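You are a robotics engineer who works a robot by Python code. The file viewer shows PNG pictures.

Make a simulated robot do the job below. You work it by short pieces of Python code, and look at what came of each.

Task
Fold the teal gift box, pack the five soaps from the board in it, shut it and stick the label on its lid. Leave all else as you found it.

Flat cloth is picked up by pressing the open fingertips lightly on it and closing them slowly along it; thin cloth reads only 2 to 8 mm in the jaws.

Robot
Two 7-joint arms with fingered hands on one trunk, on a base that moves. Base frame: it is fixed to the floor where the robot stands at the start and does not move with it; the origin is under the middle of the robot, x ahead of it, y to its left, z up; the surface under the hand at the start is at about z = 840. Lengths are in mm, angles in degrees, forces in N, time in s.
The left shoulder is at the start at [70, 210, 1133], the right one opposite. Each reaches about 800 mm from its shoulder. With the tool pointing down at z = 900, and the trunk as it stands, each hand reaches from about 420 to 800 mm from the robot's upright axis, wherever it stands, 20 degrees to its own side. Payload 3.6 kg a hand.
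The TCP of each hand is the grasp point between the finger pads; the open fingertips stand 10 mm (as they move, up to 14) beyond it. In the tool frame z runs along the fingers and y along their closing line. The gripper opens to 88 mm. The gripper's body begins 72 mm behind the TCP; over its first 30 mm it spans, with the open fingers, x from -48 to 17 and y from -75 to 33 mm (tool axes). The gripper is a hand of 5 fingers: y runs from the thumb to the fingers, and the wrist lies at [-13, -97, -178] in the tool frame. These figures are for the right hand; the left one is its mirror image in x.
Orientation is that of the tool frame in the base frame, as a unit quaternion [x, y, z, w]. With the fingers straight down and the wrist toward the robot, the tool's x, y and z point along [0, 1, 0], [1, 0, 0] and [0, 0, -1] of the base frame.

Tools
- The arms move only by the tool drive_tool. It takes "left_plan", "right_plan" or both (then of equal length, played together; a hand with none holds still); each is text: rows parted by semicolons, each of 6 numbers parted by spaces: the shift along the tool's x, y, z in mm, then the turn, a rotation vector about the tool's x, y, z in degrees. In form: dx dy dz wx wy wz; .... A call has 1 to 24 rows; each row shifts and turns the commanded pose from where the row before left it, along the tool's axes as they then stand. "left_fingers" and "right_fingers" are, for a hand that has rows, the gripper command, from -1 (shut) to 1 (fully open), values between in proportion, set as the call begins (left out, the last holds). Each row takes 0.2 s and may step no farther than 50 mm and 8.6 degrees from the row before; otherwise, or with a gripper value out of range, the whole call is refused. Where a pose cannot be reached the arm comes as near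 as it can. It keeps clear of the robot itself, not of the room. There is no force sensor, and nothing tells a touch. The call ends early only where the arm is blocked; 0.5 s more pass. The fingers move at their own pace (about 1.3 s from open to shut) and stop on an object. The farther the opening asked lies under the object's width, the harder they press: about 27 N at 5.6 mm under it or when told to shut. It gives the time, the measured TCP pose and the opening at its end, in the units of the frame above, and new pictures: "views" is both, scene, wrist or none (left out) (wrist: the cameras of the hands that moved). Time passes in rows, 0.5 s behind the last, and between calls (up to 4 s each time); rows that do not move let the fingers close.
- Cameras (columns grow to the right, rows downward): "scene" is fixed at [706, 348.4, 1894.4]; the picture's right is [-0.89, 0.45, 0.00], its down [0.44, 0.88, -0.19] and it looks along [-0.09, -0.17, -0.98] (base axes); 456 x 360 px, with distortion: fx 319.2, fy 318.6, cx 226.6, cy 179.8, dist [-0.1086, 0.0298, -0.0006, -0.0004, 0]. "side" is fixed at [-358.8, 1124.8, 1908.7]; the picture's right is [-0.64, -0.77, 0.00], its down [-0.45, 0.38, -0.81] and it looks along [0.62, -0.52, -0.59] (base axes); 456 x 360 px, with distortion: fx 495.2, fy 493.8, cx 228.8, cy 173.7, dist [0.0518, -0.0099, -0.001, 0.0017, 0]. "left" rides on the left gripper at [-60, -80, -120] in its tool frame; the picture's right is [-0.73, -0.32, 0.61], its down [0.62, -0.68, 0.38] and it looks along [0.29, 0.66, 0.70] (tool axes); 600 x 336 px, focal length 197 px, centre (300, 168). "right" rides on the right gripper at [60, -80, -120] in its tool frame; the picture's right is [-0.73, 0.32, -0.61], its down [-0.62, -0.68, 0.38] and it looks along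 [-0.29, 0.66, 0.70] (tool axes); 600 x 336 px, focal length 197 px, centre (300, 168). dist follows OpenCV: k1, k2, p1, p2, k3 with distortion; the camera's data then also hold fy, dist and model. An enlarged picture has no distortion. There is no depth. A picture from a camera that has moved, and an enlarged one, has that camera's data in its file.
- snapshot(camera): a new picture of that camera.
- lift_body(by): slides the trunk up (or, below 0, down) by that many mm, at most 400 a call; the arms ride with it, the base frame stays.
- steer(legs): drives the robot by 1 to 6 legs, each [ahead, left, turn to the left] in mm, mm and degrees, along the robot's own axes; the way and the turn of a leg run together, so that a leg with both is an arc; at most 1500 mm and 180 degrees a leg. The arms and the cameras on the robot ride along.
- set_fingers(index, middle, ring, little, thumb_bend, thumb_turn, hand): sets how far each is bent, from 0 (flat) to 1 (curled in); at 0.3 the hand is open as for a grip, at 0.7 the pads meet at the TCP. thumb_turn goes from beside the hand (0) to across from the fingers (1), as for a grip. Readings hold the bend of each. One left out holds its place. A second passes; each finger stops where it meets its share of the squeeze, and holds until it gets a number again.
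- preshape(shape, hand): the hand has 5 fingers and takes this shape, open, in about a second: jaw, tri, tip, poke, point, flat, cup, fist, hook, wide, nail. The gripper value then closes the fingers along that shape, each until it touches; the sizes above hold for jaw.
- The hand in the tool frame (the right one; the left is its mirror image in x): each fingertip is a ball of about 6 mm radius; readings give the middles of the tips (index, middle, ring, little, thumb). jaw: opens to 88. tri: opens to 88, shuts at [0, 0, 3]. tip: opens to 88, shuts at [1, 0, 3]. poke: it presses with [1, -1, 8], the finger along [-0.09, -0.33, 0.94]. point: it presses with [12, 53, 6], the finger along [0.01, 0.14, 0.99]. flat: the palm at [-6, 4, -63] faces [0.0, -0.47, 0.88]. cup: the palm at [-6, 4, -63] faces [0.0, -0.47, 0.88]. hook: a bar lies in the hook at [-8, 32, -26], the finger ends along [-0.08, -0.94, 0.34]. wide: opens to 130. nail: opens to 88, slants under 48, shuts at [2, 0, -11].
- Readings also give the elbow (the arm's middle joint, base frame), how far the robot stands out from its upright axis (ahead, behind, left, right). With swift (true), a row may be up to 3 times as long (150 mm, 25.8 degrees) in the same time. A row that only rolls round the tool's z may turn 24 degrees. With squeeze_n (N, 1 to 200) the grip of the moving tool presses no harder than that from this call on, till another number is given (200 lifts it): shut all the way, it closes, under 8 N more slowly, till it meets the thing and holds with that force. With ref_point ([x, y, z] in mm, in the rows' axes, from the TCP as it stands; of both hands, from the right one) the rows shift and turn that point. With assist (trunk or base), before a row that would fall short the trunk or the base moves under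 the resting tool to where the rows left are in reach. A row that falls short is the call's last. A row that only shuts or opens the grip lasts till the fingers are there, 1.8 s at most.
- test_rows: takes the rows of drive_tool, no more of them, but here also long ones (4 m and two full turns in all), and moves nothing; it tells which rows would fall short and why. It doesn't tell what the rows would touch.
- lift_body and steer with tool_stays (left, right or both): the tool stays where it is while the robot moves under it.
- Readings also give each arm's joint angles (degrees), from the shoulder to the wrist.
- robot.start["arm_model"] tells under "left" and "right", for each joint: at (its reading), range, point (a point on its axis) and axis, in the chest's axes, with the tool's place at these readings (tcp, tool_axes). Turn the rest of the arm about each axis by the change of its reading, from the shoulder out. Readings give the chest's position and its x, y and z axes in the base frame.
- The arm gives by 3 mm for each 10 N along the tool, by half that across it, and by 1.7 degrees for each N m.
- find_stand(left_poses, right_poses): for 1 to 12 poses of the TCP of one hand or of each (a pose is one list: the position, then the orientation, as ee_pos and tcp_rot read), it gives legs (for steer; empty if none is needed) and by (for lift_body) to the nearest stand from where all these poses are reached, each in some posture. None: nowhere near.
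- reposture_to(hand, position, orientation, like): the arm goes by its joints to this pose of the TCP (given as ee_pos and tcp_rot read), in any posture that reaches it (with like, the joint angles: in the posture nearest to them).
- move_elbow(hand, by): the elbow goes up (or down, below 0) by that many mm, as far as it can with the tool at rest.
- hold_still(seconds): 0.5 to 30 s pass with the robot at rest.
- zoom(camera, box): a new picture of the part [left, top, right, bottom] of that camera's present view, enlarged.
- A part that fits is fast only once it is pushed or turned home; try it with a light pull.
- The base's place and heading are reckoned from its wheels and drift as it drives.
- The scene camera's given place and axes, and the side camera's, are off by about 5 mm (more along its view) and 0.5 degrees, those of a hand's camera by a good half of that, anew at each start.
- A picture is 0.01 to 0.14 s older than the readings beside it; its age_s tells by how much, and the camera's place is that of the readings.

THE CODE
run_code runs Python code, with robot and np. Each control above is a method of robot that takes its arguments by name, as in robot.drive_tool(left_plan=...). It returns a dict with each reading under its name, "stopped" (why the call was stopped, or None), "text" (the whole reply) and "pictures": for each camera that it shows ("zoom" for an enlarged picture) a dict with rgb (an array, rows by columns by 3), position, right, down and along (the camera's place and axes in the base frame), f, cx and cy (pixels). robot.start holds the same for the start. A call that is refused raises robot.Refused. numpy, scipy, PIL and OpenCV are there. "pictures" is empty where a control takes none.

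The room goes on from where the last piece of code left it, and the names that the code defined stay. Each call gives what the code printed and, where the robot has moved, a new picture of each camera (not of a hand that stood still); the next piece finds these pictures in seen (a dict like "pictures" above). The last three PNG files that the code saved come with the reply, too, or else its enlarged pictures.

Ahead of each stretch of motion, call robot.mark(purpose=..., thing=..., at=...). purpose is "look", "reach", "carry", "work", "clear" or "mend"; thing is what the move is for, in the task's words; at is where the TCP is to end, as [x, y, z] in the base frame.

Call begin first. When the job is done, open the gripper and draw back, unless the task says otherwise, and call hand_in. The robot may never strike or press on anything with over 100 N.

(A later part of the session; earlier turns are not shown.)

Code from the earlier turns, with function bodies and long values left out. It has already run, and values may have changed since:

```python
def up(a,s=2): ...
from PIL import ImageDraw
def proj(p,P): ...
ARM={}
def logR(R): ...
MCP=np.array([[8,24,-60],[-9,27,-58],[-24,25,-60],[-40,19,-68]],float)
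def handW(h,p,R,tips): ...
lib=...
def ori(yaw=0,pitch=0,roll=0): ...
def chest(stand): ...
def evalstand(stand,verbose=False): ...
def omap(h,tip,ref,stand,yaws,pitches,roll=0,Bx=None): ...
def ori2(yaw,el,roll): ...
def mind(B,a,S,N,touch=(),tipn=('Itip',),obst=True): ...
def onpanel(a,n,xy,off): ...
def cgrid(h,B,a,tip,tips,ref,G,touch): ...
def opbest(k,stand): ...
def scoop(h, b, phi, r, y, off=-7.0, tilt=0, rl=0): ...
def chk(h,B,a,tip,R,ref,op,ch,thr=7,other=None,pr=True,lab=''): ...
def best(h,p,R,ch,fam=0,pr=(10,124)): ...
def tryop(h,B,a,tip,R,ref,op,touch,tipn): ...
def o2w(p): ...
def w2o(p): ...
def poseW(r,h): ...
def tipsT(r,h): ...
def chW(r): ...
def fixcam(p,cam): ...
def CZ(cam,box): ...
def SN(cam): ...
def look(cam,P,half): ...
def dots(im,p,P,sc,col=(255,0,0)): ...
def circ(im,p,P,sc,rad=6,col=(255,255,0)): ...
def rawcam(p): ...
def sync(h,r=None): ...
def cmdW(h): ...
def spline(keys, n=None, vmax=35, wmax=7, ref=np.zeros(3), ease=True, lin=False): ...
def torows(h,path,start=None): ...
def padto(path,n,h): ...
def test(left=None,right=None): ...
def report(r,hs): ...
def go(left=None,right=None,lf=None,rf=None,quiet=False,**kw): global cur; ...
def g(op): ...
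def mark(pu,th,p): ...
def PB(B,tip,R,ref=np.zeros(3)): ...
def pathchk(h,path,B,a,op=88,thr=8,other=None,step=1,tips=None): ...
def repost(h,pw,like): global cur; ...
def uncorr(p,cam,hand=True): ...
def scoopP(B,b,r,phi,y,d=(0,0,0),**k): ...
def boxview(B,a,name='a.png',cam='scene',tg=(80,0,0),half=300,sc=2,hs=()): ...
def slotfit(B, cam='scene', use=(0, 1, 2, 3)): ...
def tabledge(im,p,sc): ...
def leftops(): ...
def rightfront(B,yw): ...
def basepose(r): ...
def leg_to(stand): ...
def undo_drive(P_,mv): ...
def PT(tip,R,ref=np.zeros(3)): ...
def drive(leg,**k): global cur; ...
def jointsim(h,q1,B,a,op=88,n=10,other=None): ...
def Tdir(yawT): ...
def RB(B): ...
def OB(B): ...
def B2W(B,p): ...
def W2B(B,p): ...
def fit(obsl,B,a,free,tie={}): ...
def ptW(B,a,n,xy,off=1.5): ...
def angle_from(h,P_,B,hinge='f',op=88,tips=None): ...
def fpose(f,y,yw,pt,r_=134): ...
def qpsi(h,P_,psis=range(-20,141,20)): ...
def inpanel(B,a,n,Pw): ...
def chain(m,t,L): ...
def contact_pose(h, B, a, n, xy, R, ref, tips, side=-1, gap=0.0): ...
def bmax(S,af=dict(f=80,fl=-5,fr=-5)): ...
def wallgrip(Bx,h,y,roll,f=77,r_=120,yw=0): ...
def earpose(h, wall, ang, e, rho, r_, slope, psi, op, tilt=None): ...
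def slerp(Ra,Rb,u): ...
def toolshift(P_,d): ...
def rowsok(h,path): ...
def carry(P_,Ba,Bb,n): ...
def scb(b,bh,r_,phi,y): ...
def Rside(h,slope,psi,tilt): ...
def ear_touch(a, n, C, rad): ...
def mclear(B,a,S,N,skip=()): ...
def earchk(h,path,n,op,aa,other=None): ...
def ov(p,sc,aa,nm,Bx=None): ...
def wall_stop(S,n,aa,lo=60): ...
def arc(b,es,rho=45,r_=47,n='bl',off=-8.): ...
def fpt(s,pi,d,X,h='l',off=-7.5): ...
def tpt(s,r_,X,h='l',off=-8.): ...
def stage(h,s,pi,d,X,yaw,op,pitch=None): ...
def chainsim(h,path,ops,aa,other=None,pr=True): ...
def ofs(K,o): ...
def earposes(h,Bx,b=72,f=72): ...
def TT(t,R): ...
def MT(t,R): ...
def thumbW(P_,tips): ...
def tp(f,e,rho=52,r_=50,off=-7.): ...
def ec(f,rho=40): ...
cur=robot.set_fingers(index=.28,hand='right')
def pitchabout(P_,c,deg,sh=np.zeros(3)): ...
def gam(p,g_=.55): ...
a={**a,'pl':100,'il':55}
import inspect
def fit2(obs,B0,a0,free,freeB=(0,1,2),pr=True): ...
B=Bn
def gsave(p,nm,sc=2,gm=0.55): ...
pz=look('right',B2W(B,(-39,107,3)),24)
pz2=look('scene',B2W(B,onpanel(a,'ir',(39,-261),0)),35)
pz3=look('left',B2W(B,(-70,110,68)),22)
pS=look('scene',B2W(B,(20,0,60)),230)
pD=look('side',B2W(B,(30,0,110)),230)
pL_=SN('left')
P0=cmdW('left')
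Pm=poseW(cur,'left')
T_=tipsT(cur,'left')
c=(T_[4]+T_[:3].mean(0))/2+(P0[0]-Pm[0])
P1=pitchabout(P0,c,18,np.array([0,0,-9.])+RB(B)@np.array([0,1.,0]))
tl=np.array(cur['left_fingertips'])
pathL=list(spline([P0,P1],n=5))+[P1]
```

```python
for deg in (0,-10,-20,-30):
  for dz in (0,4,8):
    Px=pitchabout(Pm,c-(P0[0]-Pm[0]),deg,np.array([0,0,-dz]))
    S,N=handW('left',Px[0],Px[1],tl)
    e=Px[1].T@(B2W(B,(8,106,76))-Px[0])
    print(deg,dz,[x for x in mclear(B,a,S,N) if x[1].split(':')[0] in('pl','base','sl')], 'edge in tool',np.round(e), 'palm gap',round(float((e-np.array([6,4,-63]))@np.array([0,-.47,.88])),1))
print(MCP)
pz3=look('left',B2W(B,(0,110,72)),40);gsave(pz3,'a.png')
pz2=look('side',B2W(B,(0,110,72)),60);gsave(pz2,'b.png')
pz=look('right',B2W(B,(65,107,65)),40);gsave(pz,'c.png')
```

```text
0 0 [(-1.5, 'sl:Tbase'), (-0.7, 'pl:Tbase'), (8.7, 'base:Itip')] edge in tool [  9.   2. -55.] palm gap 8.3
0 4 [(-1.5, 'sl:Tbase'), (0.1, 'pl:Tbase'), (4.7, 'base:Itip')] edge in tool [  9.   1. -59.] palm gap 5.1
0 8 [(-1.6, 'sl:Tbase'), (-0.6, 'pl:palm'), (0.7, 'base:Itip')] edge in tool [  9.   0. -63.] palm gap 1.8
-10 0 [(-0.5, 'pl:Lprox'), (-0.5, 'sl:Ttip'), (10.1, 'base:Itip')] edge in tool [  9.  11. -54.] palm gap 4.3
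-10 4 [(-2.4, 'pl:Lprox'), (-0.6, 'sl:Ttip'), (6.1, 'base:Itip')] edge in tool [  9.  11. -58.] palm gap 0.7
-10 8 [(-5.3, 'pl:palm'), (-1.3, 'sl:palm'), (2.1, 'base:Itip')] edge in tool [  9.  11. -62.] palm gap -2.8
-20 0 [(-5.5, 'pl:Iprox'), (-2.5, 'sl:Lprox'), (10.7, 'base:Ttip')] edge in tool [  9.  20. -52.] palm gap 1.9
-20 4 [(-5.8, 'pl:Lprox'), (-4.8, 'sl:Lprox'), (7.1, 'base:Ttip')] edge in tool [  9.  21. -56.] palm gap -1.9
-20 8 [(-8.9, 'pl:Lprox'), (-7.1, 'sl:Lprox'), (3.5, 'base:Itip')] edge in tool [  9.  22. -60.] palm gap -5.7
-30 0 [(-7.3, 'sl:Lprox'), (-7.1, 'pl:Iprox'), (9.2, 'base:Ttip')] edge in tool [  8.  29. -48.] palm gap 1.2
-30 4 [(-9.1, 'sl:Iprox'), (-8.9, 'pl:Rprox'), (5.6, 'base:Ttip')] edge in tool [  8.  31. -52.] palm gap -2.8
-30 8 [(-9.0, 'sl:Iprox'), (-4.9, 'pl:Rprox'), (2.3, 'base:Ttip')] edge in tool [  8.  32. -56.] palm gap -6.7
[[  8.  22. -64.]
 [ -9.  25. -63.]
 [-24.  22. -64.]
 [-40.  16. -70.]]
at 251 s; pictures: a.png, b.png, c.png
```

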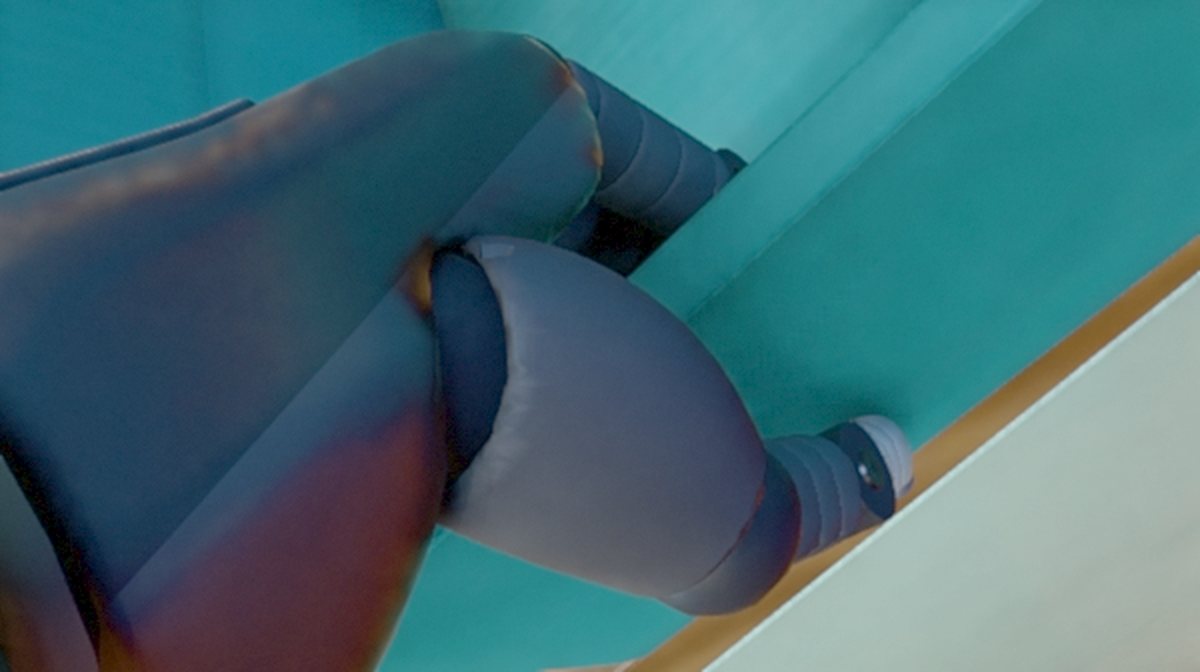

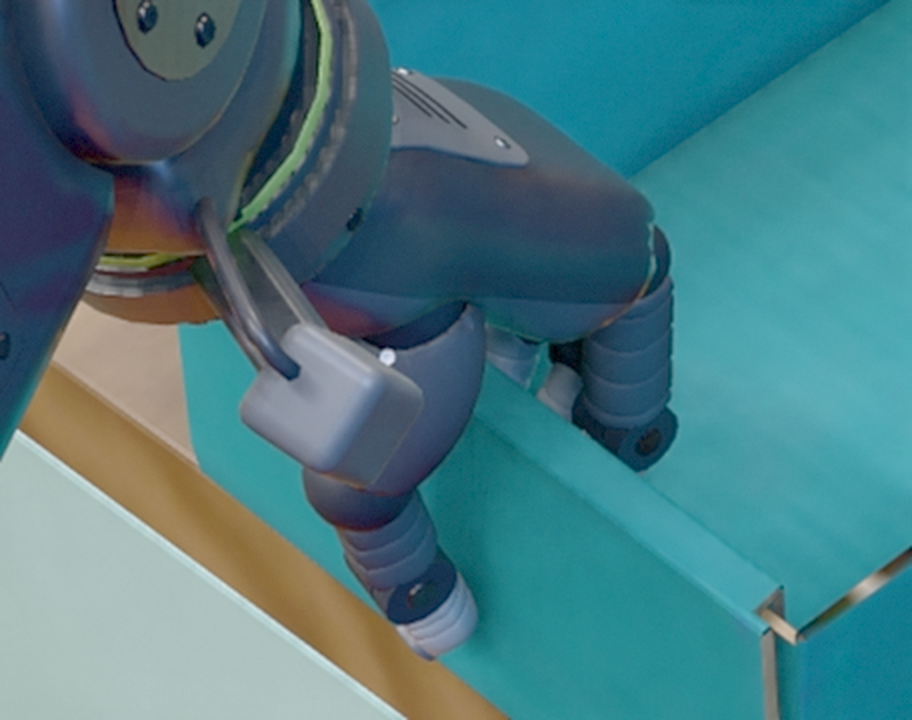

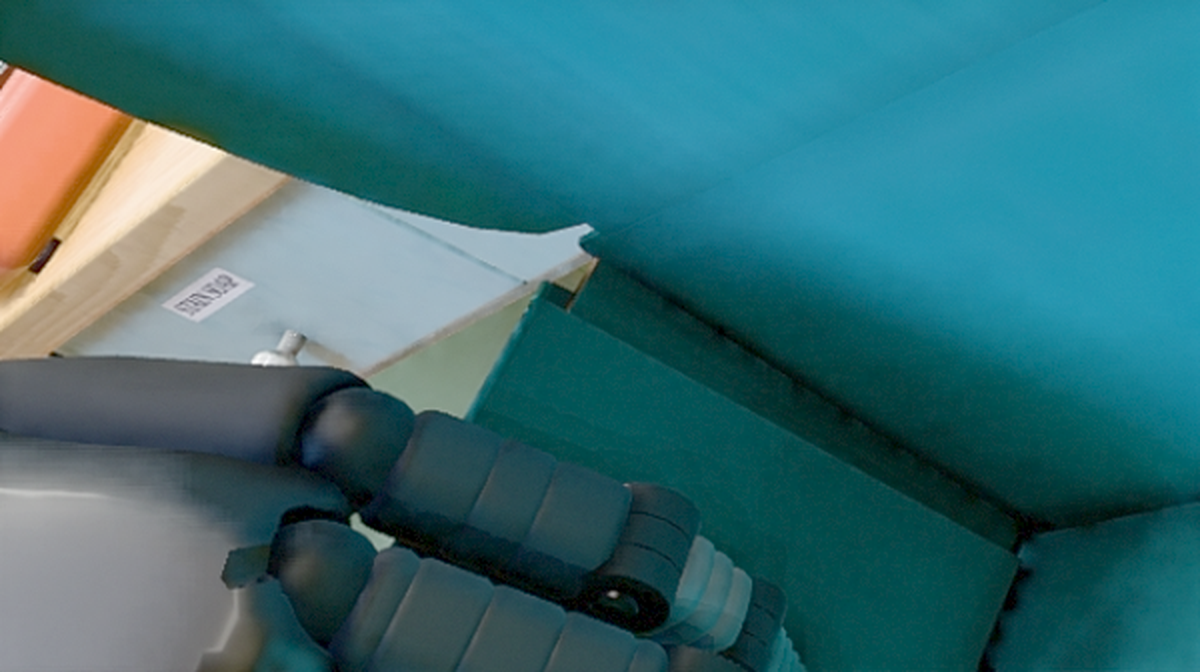

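```python
P1=pitchabout(P0,c,-8,np.array([0,0,-11.5])+RB(B)@np.array([0,-1.,0]))
pathL=list(spline([P0,P1],n=4))+[P1]
print(test(left=pathL)['text'][:30])
mark('work','left inner wall of the gift box',P1[0])
r=go(left=pathL,lf=-1,squeeze_n=8)
print(np.round(W2B(B,tipsT(cur,'left')),1))
print([k for k in r.keys()])
pz=look('right',B2W(B,(-39,107,3)),30);gsave(pz,'a.png')
pz3=look('left',B2W(B,(-40,110,68)),45);gsave(pz3,'b.png')
pz2=look('side',B2W(B,(-20,110,55)),70);gsave(pz2,'c.png')
```

```text
every row is in reach
left fingertips at the last pose, as now bent (base frame): [[480.0, 605.0, 844.0], [494.0, 606.0, 845.0], [508.0, 607.0, 847.0], [521.0, 609.0, 856.0], [482.0, 623.0, 845.0]]
every row is in reach
left fin
left T [89.8  4.2 10.7] err(T) [ 2.4 -3.3  5.5] rot [ 0.  -0.5 -0. ] open 12.5 bend [0.68, 0.66, 0.65, 0.67, 0.66, 1.0] q [ 43.  61. -50. 110.  90. -62. -37.]
[[ -4.2 104.3   8.1]
 [  9.4 101.6   9.1]
 [ 22.8 102.2  13. ]
 [ 36.8 102.7  21.1]
 [ -0.7 120.8   8.5]]
['stopped', 'text', 't', 'left_ee_pos', 'left_tcp_rot', 'left_opening', 'left_shape', 'left_bend', 'left_fingertips', 'left_joint angles', 'left_elbow', 'right_ee_pos', 'right_tcp_rot', 'right_opening', 'right_shape', 'right_bend', 'right_fingertips', 'right_joint angles', 'right_elbow', "left joints allow a turn about the tool's z of", 'trunk travel left (down, up)', 'robot x, y, heading', 'stands out', 'chest position', 'chest axes', 'pictures']
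at 253 s; pictures: scene, left, side, a.png, b.png, c.png
```

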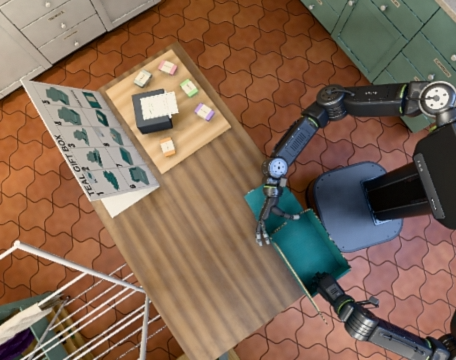

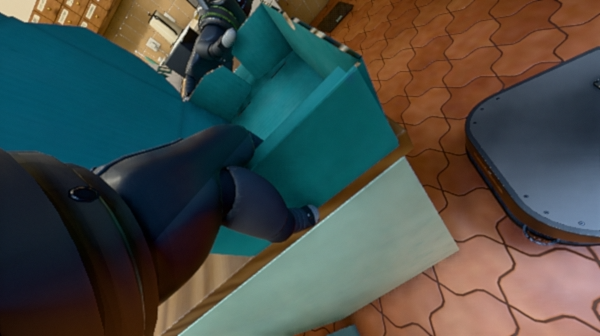

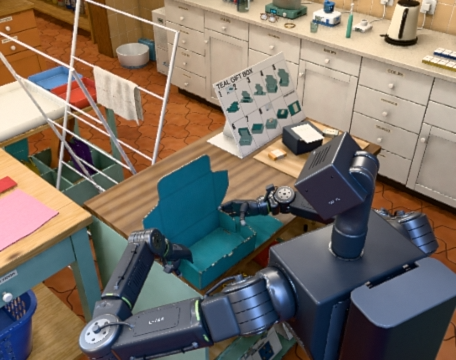

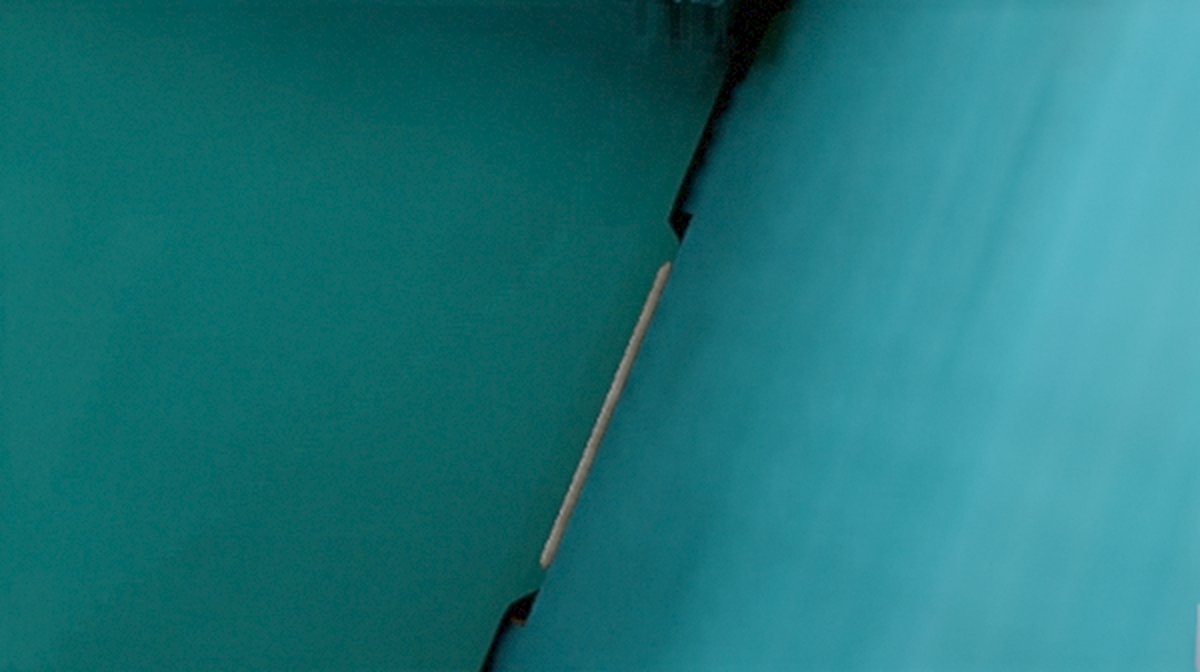

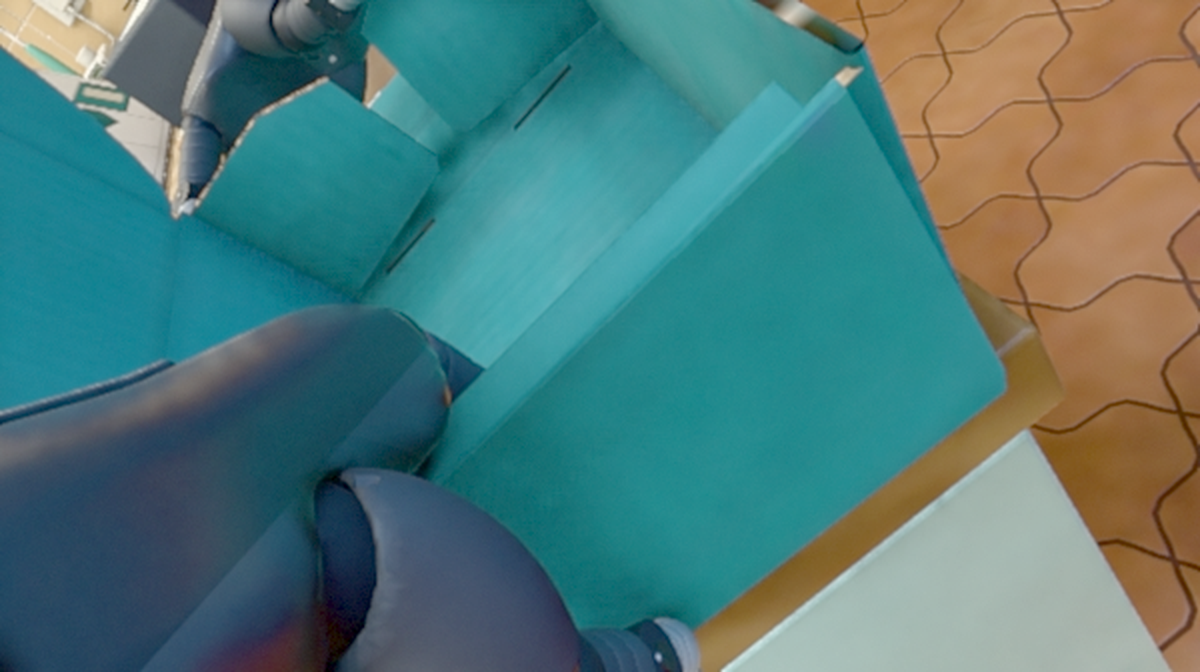

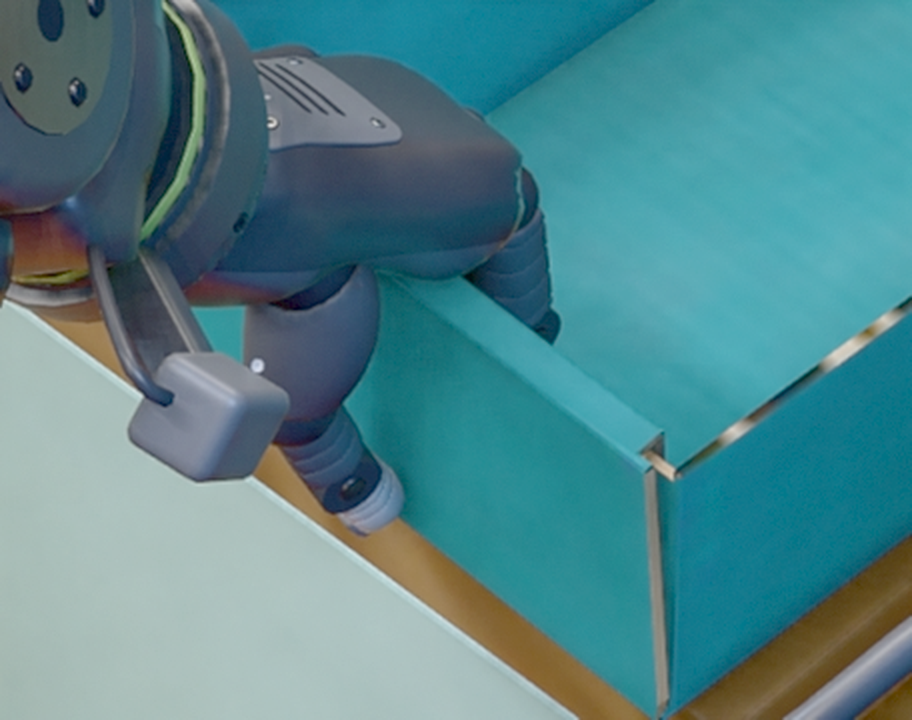

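```python
cpt=B2W(B,(-73,110,73))
pz2=look('side',cpt,22);pz3=look('left',cpt,16);pz=look('right',cpt,22);pz4=look('scene',cpt,22)
ims=[]
for p in (pz2,pz3,pz,pz4):
    x=(255*(p['rgb']/255.)**0.6).astype(np.uint8);im=up(x,2);d=ImageDraw.Draw(im)
    o=np.array(proj(p,cpt)).ravel()*2
    for v,col in(((10,0,0),'red'),((0,-10,0),'yellow'),((0,0,10),'blue')):
        e=np.array(proj(p,cpt+RB(B)@np.array(v,float))).ravel()*2
        o2=np.array([120,150]);d.line([tuple(o2),tuple(o2+e-o)],fill=col,width=2);print(col,np.round(e-o,1),end=' ')
    print();ims.append(im)
ims[0].save('a.png');ims[1].save('b.png');ims[3].save('c.png')
```

```text
red [-75.8 -59.4] yellow [ 84.  -59.6] blue [ -4.5 -79.3] 
red [-159.3  155. ] yellow [-86.8 -75. ] blue [-109.8 -159.6] 
red [ 105.3 -182.5] yellow [21.3 36.2] blue [-166.7  -28.5] 
red [-78.6  53.1] yellow [-57.2 -85.3] blue [37.8  9.3]
at 253 s; pictures: a.png, b.png, c.png
```

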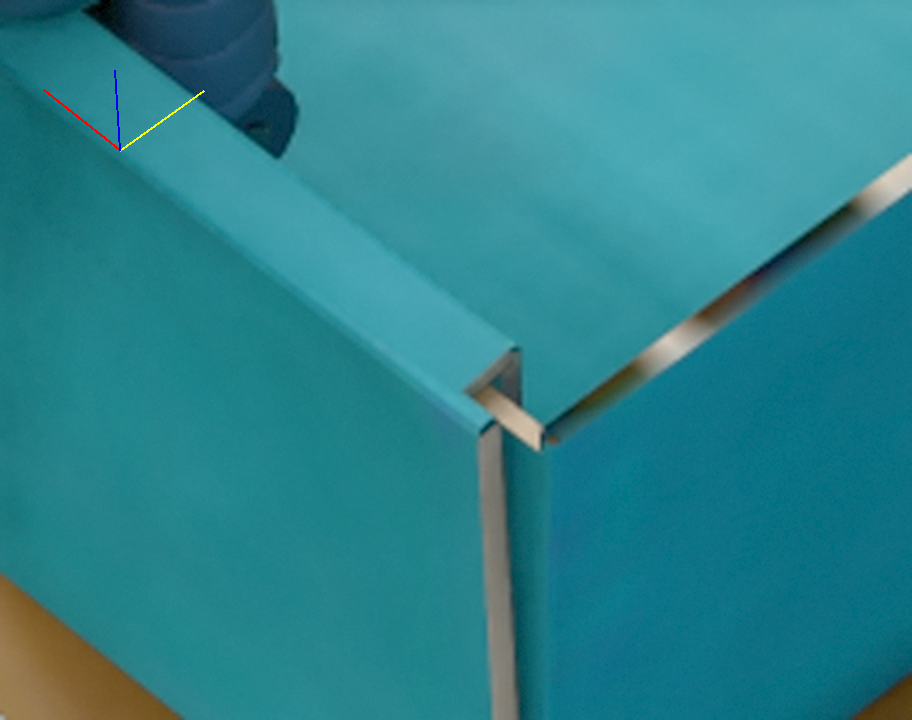

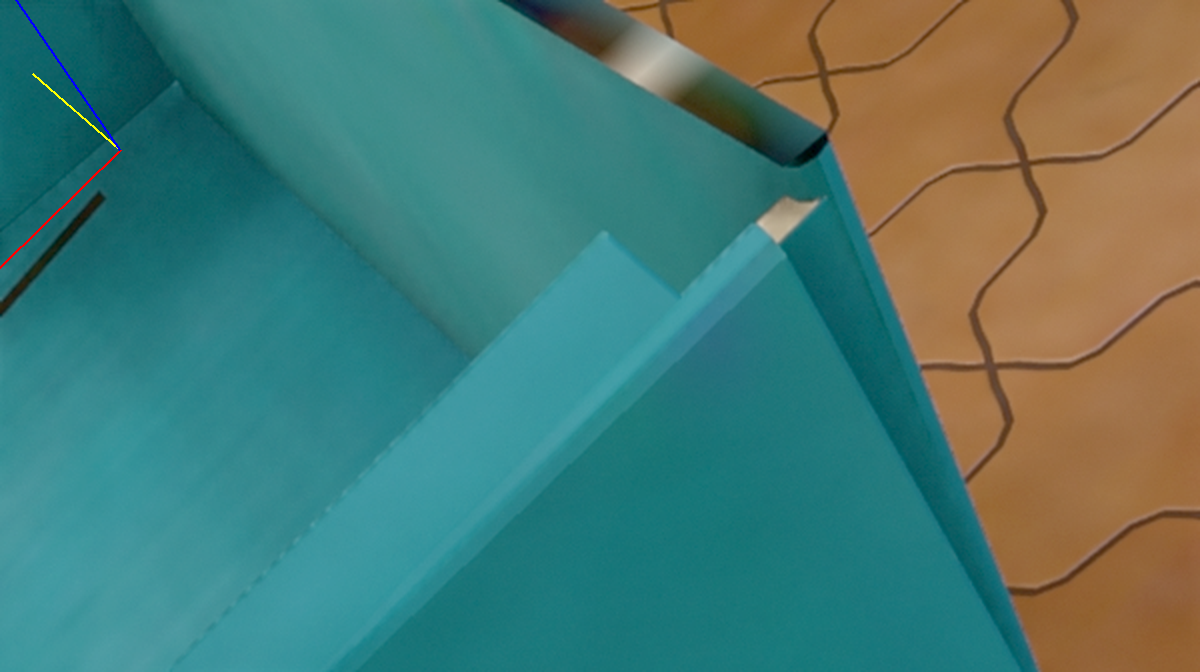

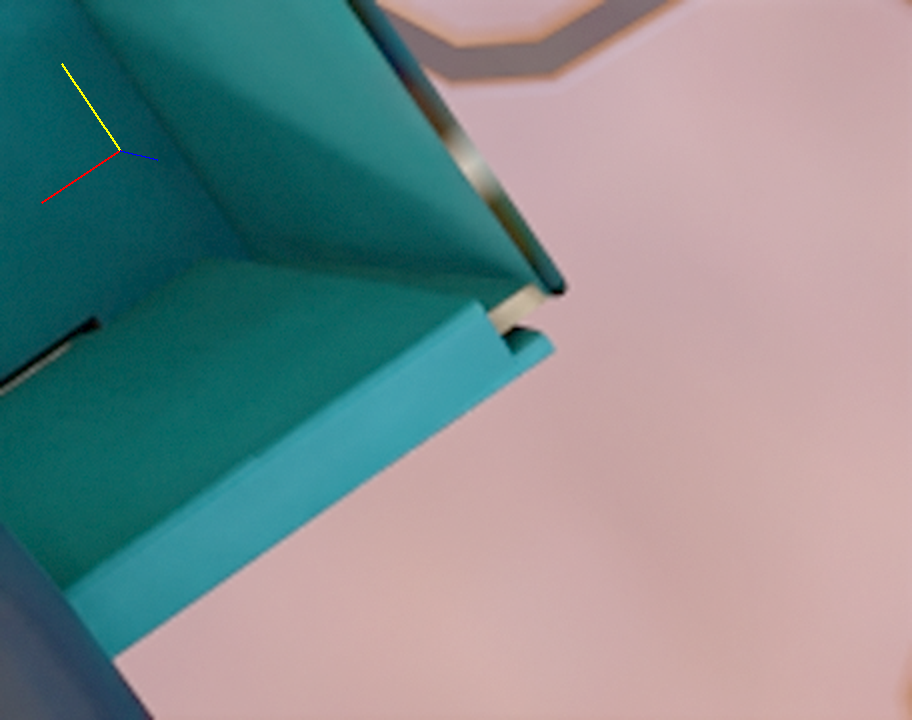

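```python
PL_rest=cmdW('left')
P0=cmdW('left');P1=(P0[0]+np.array([0,0,-11.5]),P0[1])
pathL=list(spline([P0,P1],n=4))+[P1]
mark('work','left inner wall of the gift box',P1[0])
r=go(left=pathL,lf=-1,squeeze_n=8)
print(r['stopped'],np.round(W2B(B,tipsT(cur,'left')),1))
pz=look('right',B2W(B,(-39,107,3)),30);gsave(pz,'a.png')
pz3=look('left',B2W(B,(-40,110,68)),45);gsave(pz3,'b.png')
pz2=look('side',cpt,22);gsave(pz2,'c.png')
```

```text
left T [88.4  3.1 10.4] err(T) [ 1.  -4.4 16.7] rot [-0.8 -0.3 -0. ] open 13.0 bend [0.7, 0.67, 0.65, 0.67, 0.66, 1.0] q [ 43.  61. -50. 109.  91. -62. -38.]
None [[ -5.7 104.1   9.5]
 [  8.  101.5   9.4]
 [ 21.5 101.   12.7]
 [ 35.5 101.6  20.7]
 [ -1.3 121.8   8.9]]
at 254 s; pictures: scene, side, a.png, b.png, c.png
```

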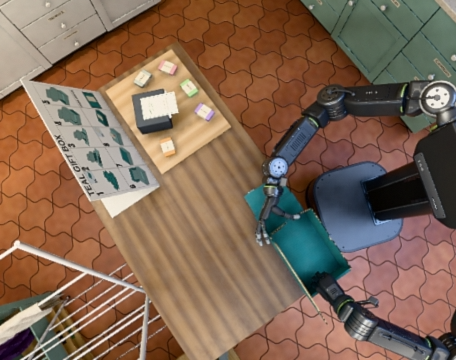

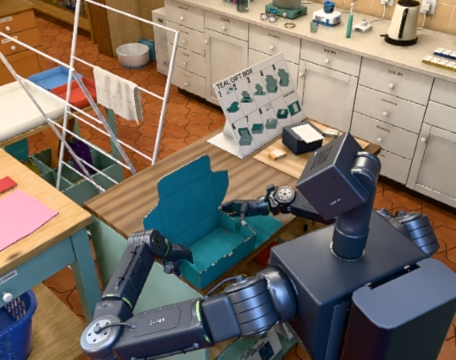

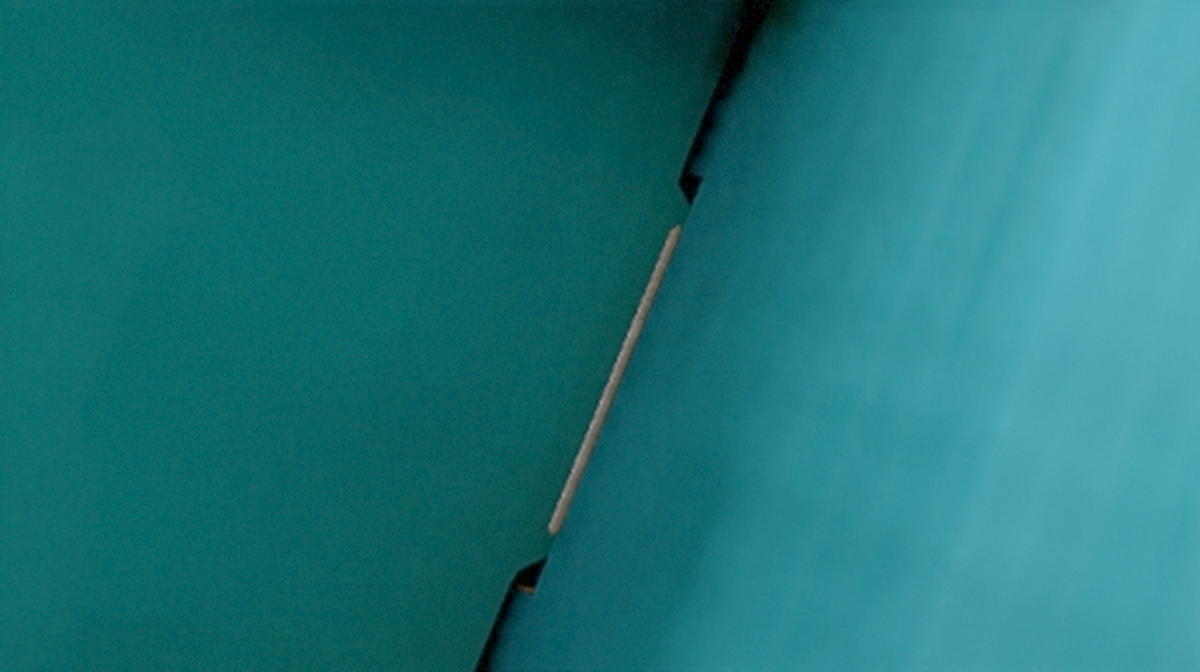

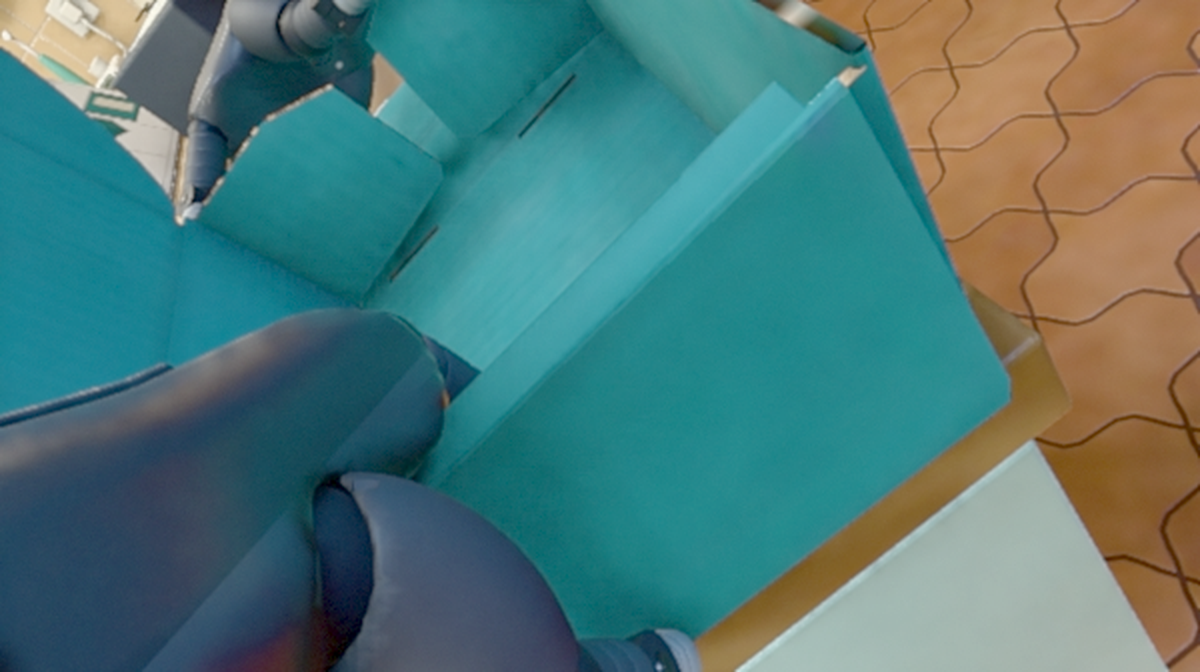

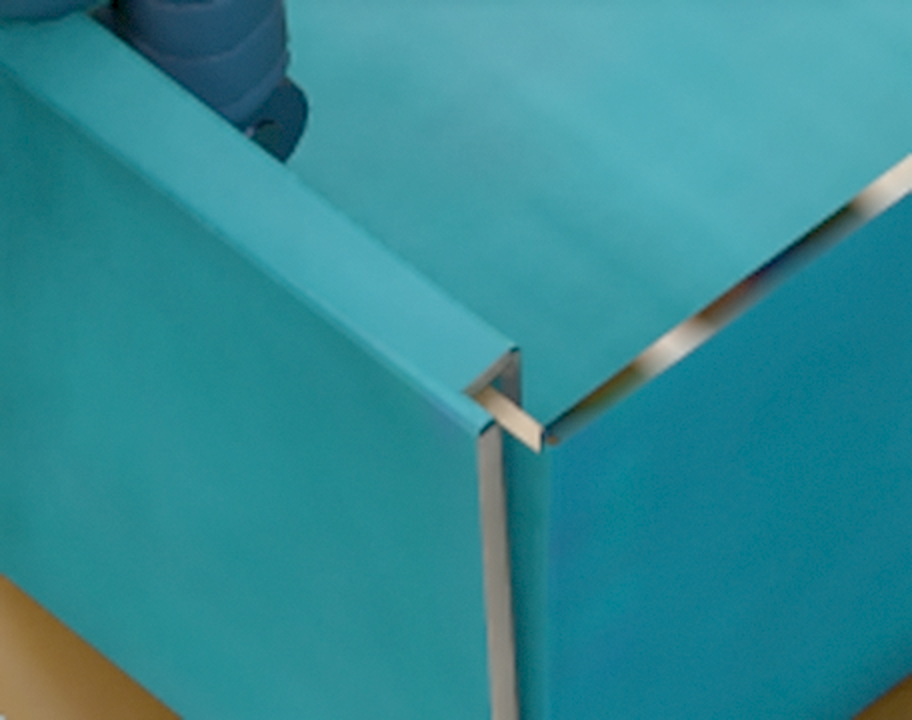

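```python
P0=cmdW('left');P1=(P0[0]+np.array([0,0,15.]),P0[1])
pathL=list(spline([P0,P1],n=2))
mark('work','left inner wall of the gift box',P1[0])
r=go(left=pathL,lf=-1,squeeze_n=8)
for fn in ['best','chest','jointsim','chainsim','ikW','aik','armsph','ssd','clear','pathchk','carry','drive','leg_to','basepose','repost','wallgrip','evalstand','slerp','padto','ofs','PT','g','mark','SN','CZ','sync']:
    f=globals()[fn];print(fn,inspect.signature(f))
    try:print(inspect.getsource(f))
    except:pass
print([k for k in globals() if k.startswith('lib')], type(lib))
```

```text
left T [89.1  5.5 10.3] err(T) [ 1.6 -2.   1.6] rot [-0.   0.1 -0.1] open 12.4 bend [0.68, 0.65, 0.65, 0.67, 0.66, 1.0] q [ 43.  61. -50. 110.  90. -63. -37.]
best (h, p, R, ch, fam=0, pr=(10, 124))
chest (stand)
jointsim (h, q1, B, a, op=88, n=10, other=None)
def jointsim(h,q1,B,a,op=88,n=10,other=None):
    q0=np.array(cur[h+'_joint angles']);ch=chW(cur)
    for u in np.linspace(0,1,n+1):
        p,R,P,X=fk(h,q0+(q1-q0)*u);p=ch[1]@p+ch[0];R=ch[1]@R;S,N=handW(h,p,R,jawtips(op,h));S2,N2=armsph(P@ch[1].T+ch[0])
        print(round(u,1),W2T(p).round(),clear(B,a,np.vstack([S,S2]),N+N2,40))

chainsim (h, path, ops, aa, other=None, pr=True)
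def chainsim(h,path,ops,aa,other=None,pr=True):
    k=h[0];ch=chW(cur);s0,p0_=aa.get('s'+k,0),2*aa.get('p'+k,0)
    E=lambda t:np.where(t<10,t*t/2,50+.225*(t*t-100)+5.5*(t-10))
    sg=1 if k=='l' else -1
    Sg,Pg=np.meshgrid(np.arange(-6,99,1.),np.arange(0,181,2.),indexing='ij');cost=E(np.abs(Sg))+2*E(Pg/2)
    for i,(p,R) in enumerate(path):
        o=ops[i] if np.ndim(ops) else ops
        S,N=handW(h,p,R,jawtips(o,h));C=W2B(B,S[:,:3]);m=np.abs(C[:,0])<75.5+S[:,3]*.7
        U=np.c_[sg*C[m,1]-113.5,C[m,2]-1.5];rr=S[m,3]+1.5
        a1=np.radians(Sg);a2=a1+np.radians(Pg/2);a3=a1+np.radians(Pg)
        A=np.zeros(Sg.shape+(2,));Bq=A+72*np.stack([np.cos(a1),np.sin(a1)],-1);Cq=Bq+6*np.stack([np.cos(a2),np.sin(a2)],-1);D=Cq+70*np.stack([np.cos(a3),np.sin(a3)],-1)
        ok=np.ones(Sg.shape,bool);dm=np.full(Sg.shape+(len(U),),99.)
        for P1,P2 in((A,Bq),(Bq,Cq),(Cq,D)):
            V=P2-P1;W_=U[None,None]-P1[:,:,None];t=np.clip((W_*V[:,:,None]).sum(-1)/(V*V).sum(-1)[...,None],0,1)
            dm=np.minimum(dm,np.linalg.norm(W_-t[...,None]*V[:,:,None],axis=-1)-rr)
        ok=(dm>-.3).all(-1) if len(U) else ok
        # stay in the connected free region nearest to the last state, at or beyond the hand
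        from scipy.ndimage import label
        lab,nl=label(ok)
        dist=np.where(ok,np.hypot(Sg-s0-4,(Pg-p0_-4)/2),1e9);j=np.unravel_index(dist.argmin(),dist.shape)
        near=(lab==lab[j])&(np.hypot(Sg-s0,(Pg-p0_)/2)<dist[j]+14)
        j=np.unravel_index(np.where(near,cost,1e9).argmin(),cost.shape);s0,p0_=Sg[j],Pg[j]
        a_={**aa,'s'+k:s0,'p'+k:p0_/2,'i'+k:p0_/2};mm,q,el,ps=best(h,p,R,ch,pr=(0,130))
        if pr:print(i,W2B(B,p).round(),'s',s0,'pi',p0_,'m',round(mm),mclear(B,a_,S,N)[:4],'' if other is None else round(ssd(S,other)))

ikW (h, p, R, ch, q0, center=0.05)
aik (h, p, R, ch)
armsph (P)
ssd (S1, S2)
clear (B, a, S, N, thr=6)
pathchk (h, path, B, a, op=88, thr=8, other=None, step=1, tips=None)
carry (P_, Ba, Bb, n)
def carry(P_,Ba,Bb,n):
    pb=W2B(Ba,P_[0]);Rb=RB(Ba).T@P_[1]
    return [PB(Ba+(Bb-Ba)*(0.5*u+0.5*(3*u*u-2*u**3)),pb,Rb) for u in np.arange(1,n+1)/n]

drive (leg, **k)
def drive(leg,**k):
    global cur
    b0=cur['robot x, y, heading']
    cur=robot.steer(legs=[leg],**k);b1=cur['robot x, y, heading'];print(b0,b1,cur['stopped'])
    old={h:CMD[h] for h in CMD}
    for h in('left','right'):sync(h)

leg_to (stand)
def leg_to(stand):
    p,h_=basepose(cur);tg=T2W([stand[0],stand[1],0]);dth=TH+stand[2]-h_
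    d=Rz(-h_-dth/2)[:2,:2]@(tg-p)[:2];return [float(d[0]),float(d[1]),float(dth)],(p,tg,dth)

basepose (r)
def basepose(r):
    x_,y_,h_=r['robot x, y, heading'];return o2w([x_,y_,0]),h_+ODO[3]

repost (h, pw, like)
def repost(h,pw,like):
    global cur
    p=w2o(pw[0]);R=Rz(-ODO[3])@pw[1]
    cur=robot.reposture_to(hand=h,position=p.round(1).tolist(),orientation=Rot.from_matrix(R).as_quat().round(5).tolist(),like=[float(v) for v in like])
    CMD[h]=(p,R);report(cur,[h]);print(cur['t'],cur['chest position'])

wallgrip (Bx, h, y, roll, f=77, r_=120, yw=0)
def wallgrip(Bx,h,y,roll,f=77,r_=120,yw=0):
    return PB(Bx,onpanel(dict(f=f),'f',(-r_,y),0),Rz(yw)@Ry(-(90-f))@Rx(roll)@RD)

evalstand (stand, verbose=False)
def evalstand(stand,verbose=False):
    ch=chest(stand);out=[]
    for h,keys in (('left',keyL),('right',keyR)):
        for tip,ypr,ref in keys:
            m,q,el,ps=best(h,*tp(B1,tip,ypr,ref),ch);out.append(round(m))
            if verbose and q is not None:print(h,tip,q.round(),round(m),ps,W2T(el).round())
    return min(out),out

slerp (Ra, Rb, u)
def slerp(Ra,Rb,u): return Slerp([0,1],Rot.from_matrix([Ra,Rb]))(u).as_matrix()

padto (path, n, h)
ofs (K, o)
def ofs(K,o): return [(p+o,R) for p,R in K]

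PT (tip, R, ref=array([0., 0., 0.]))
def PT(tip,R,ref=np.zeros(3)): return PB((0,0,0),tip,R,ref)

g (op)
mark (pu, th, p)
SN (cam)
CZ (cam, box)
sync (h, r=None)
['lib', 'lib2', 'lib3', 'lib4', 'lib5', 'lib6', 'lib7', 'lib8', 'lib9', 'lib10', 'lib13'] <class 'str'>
at 255 s; pictures: scene, side
```

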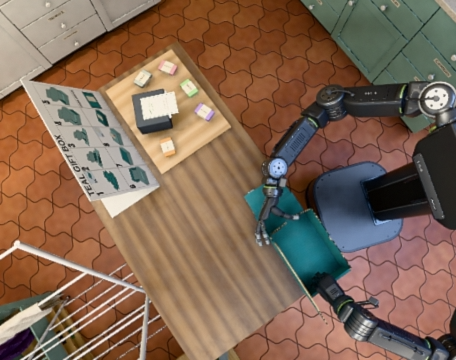

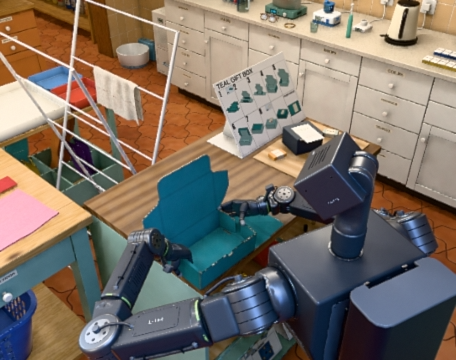

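```python
B2=np.array([78,-130,-10.])
def rkeys(Bx):
    K=[]
    for s,pi,d,X,yaw,op,pt in((-6,0,33,-50,30,62,74),(15,10,33,-50,35,62,74),(35,22,33,-50,40,62,76),(58,42,33,-30,45,62,82),(76,54,33,-15,55,62,None),(91,64,33,0,66,62,None),(91,100,40,0,80,44,50),(91,140,48,0,88,44,24)):
        f,R,ref,pitch,L=stage('right',s,pi,d,X,yaw,op,pt);K.append(PB(Bx,f,R,ref))
    K.append(PB(Bx,(0,-100,25),ori(90,-4,0)));K.append(PB(Bx,(0,-111,10),ori(90,8,0)))
    return K
Pm=poseW(cur,'left');LB=(W2B(B,Pm[0]),RB(B).T@Pm[1]);print(LB[0].round(1),np.degrees(logR(ori(-90,8,0).T@LB[1])).round(1))
print('now',round(best('left',*Pm,chW(cur))[0]))
print(ARM['left']['lo'],ARM['left']['hi'])
K=rkeys(B2);KL=PB(B2,*LB)
res_=[]
for x in (-440,-410,-380):
  for y in (-140,-100,-60,-30,0):
    for hd in (-20,-15,-10,-5,0,8):
      for z in (1080,1131,1180):
        ch=chest([x,y,hd,z]);mL=best('left',*KL,ch)[0];mR=[best('right',*k,ch)[0] for k in K]
        res_.append((round(min(mL,min(mR)),1),x,y,hd,z,round(mL),np.round(mR).astype(int).tolist()))
res_.sort(reverse=True)
for x in res_[:12]:print(x)
print([x for x in res_ if x[1:5]==(-410,-30,-20,1131)])
```

```text
[ -0.5 115.   10.3] [ 8.  -0.1 -0.2]
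now 35
[ -66.  -23. -147.    2. -164.  -81. -172.] [170. 147. 147. 144. 164.  81. 172.]
(np.float64(29.6), -410, -60, -15, 1080, 32, [30, 34, 30, 32, 36, 38, 31, 31, 31, 33])
(np.float64(29.3), -440, -60, -10, 1080, 29, [30, 34, 31, 34, 36, 40, 31, 30, 30, 32])
(np.float64(29.0), -410, -60, -20, 1080, 30, [32, 36, 33, 36, 37, 41, 30, 29, 31, 31])
(np.float64(28.9), -380, -30, -15, 1080, 34, [29, 31, 29, 30, 33, 34, 30, 29, 31, 32])
(np.float64(28.8), -380, -100, -20, 1131, 33, [29, 32, 33, 32, 35, 39, 35, 36, 35, 40])
(np.float64(28.3), -410, -30, -10, 1080, 32, [30, 32, 30, 32, 33, 36, 29, 28, 30, 31])
(np.float64(28.1), -380, -60, -20, 1080, 31, [31, 33, 28, 31, 35, 35, 32, 32, 32, 34])
(np.float64(28.0), -440, -60, -15, 1080, 30, [32, 36, 34, 35, 37, 40, 30, 28, 30, 30])
(np.float64(27.9), -410, -100, -15, 1131, 32, [28, 31, 33, 32, 35, 41, 34, 35, 35, 38])
(np.float64(27.8), -380, -30, -20, 1080, 32, [29, 32, 31, 33, 34, 38, 29, 28, 31, 31])
(np.float64(27.6), -410, -30, -5, 1080, 33, [28, 29, 28, 29, 32, 33, 30, 29, 29, 32])
(np.float64(27.6), -410, -60, -20, 1131, 35, [28, 31, 32, 31, 32, 39, 29, 30, 33, 33])
[(np.float64(25.4), -410, -30, -20, 1131, 35, [26, 29, 30, 28, 29, 34, 25, 26, 31, 30])]
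at 255 s; pictures: none, as the robot has not moved
```

```python
pA0=look('scene',B2W(B,(-45,105,5)),30);gsave(pA0,'a.png')
P0=cmdW('left');P1=(P0[0]+np.array([0,0,5.])+RB(B)@np.array([0,-3.,0]),P0[1])
mark('work','left inner wall of the gift box',P1[0])
r=go(left=[P1,P1],lf=g(30),squeeze_n=200)
print(np.round(W2B(B,tipsT(cur,'left')),1))
pA1=look('scene',B2W(B,(-45,105,5)),30);gsave(pA1,'b.png')
pz=look('right',B2W(B,(-10,107,30)),75);gsave(pz,'c.png')
```

```text
left T [89.6  2.4 13.5] err(T) [ 2.3 -2.1 -0.2] rot [ 0.1  0.1 -0.1] open 21.6 bend [0.62, 0.6, 0.6, 0.62, 0.62, 1.0] q [ 44.  61. -50. 110.  90. -63. -36.]
[[ -4.1  96.1  11.3]
 [  8.9  95.5  11.6]
 [ 23.5  93.9  14.1]
 [ 36.8  95.2  23.1]
 [  0.  125.7  11.6]]
at 256 s; pictures: scene, left, side, a.png, b.png, c.png
```

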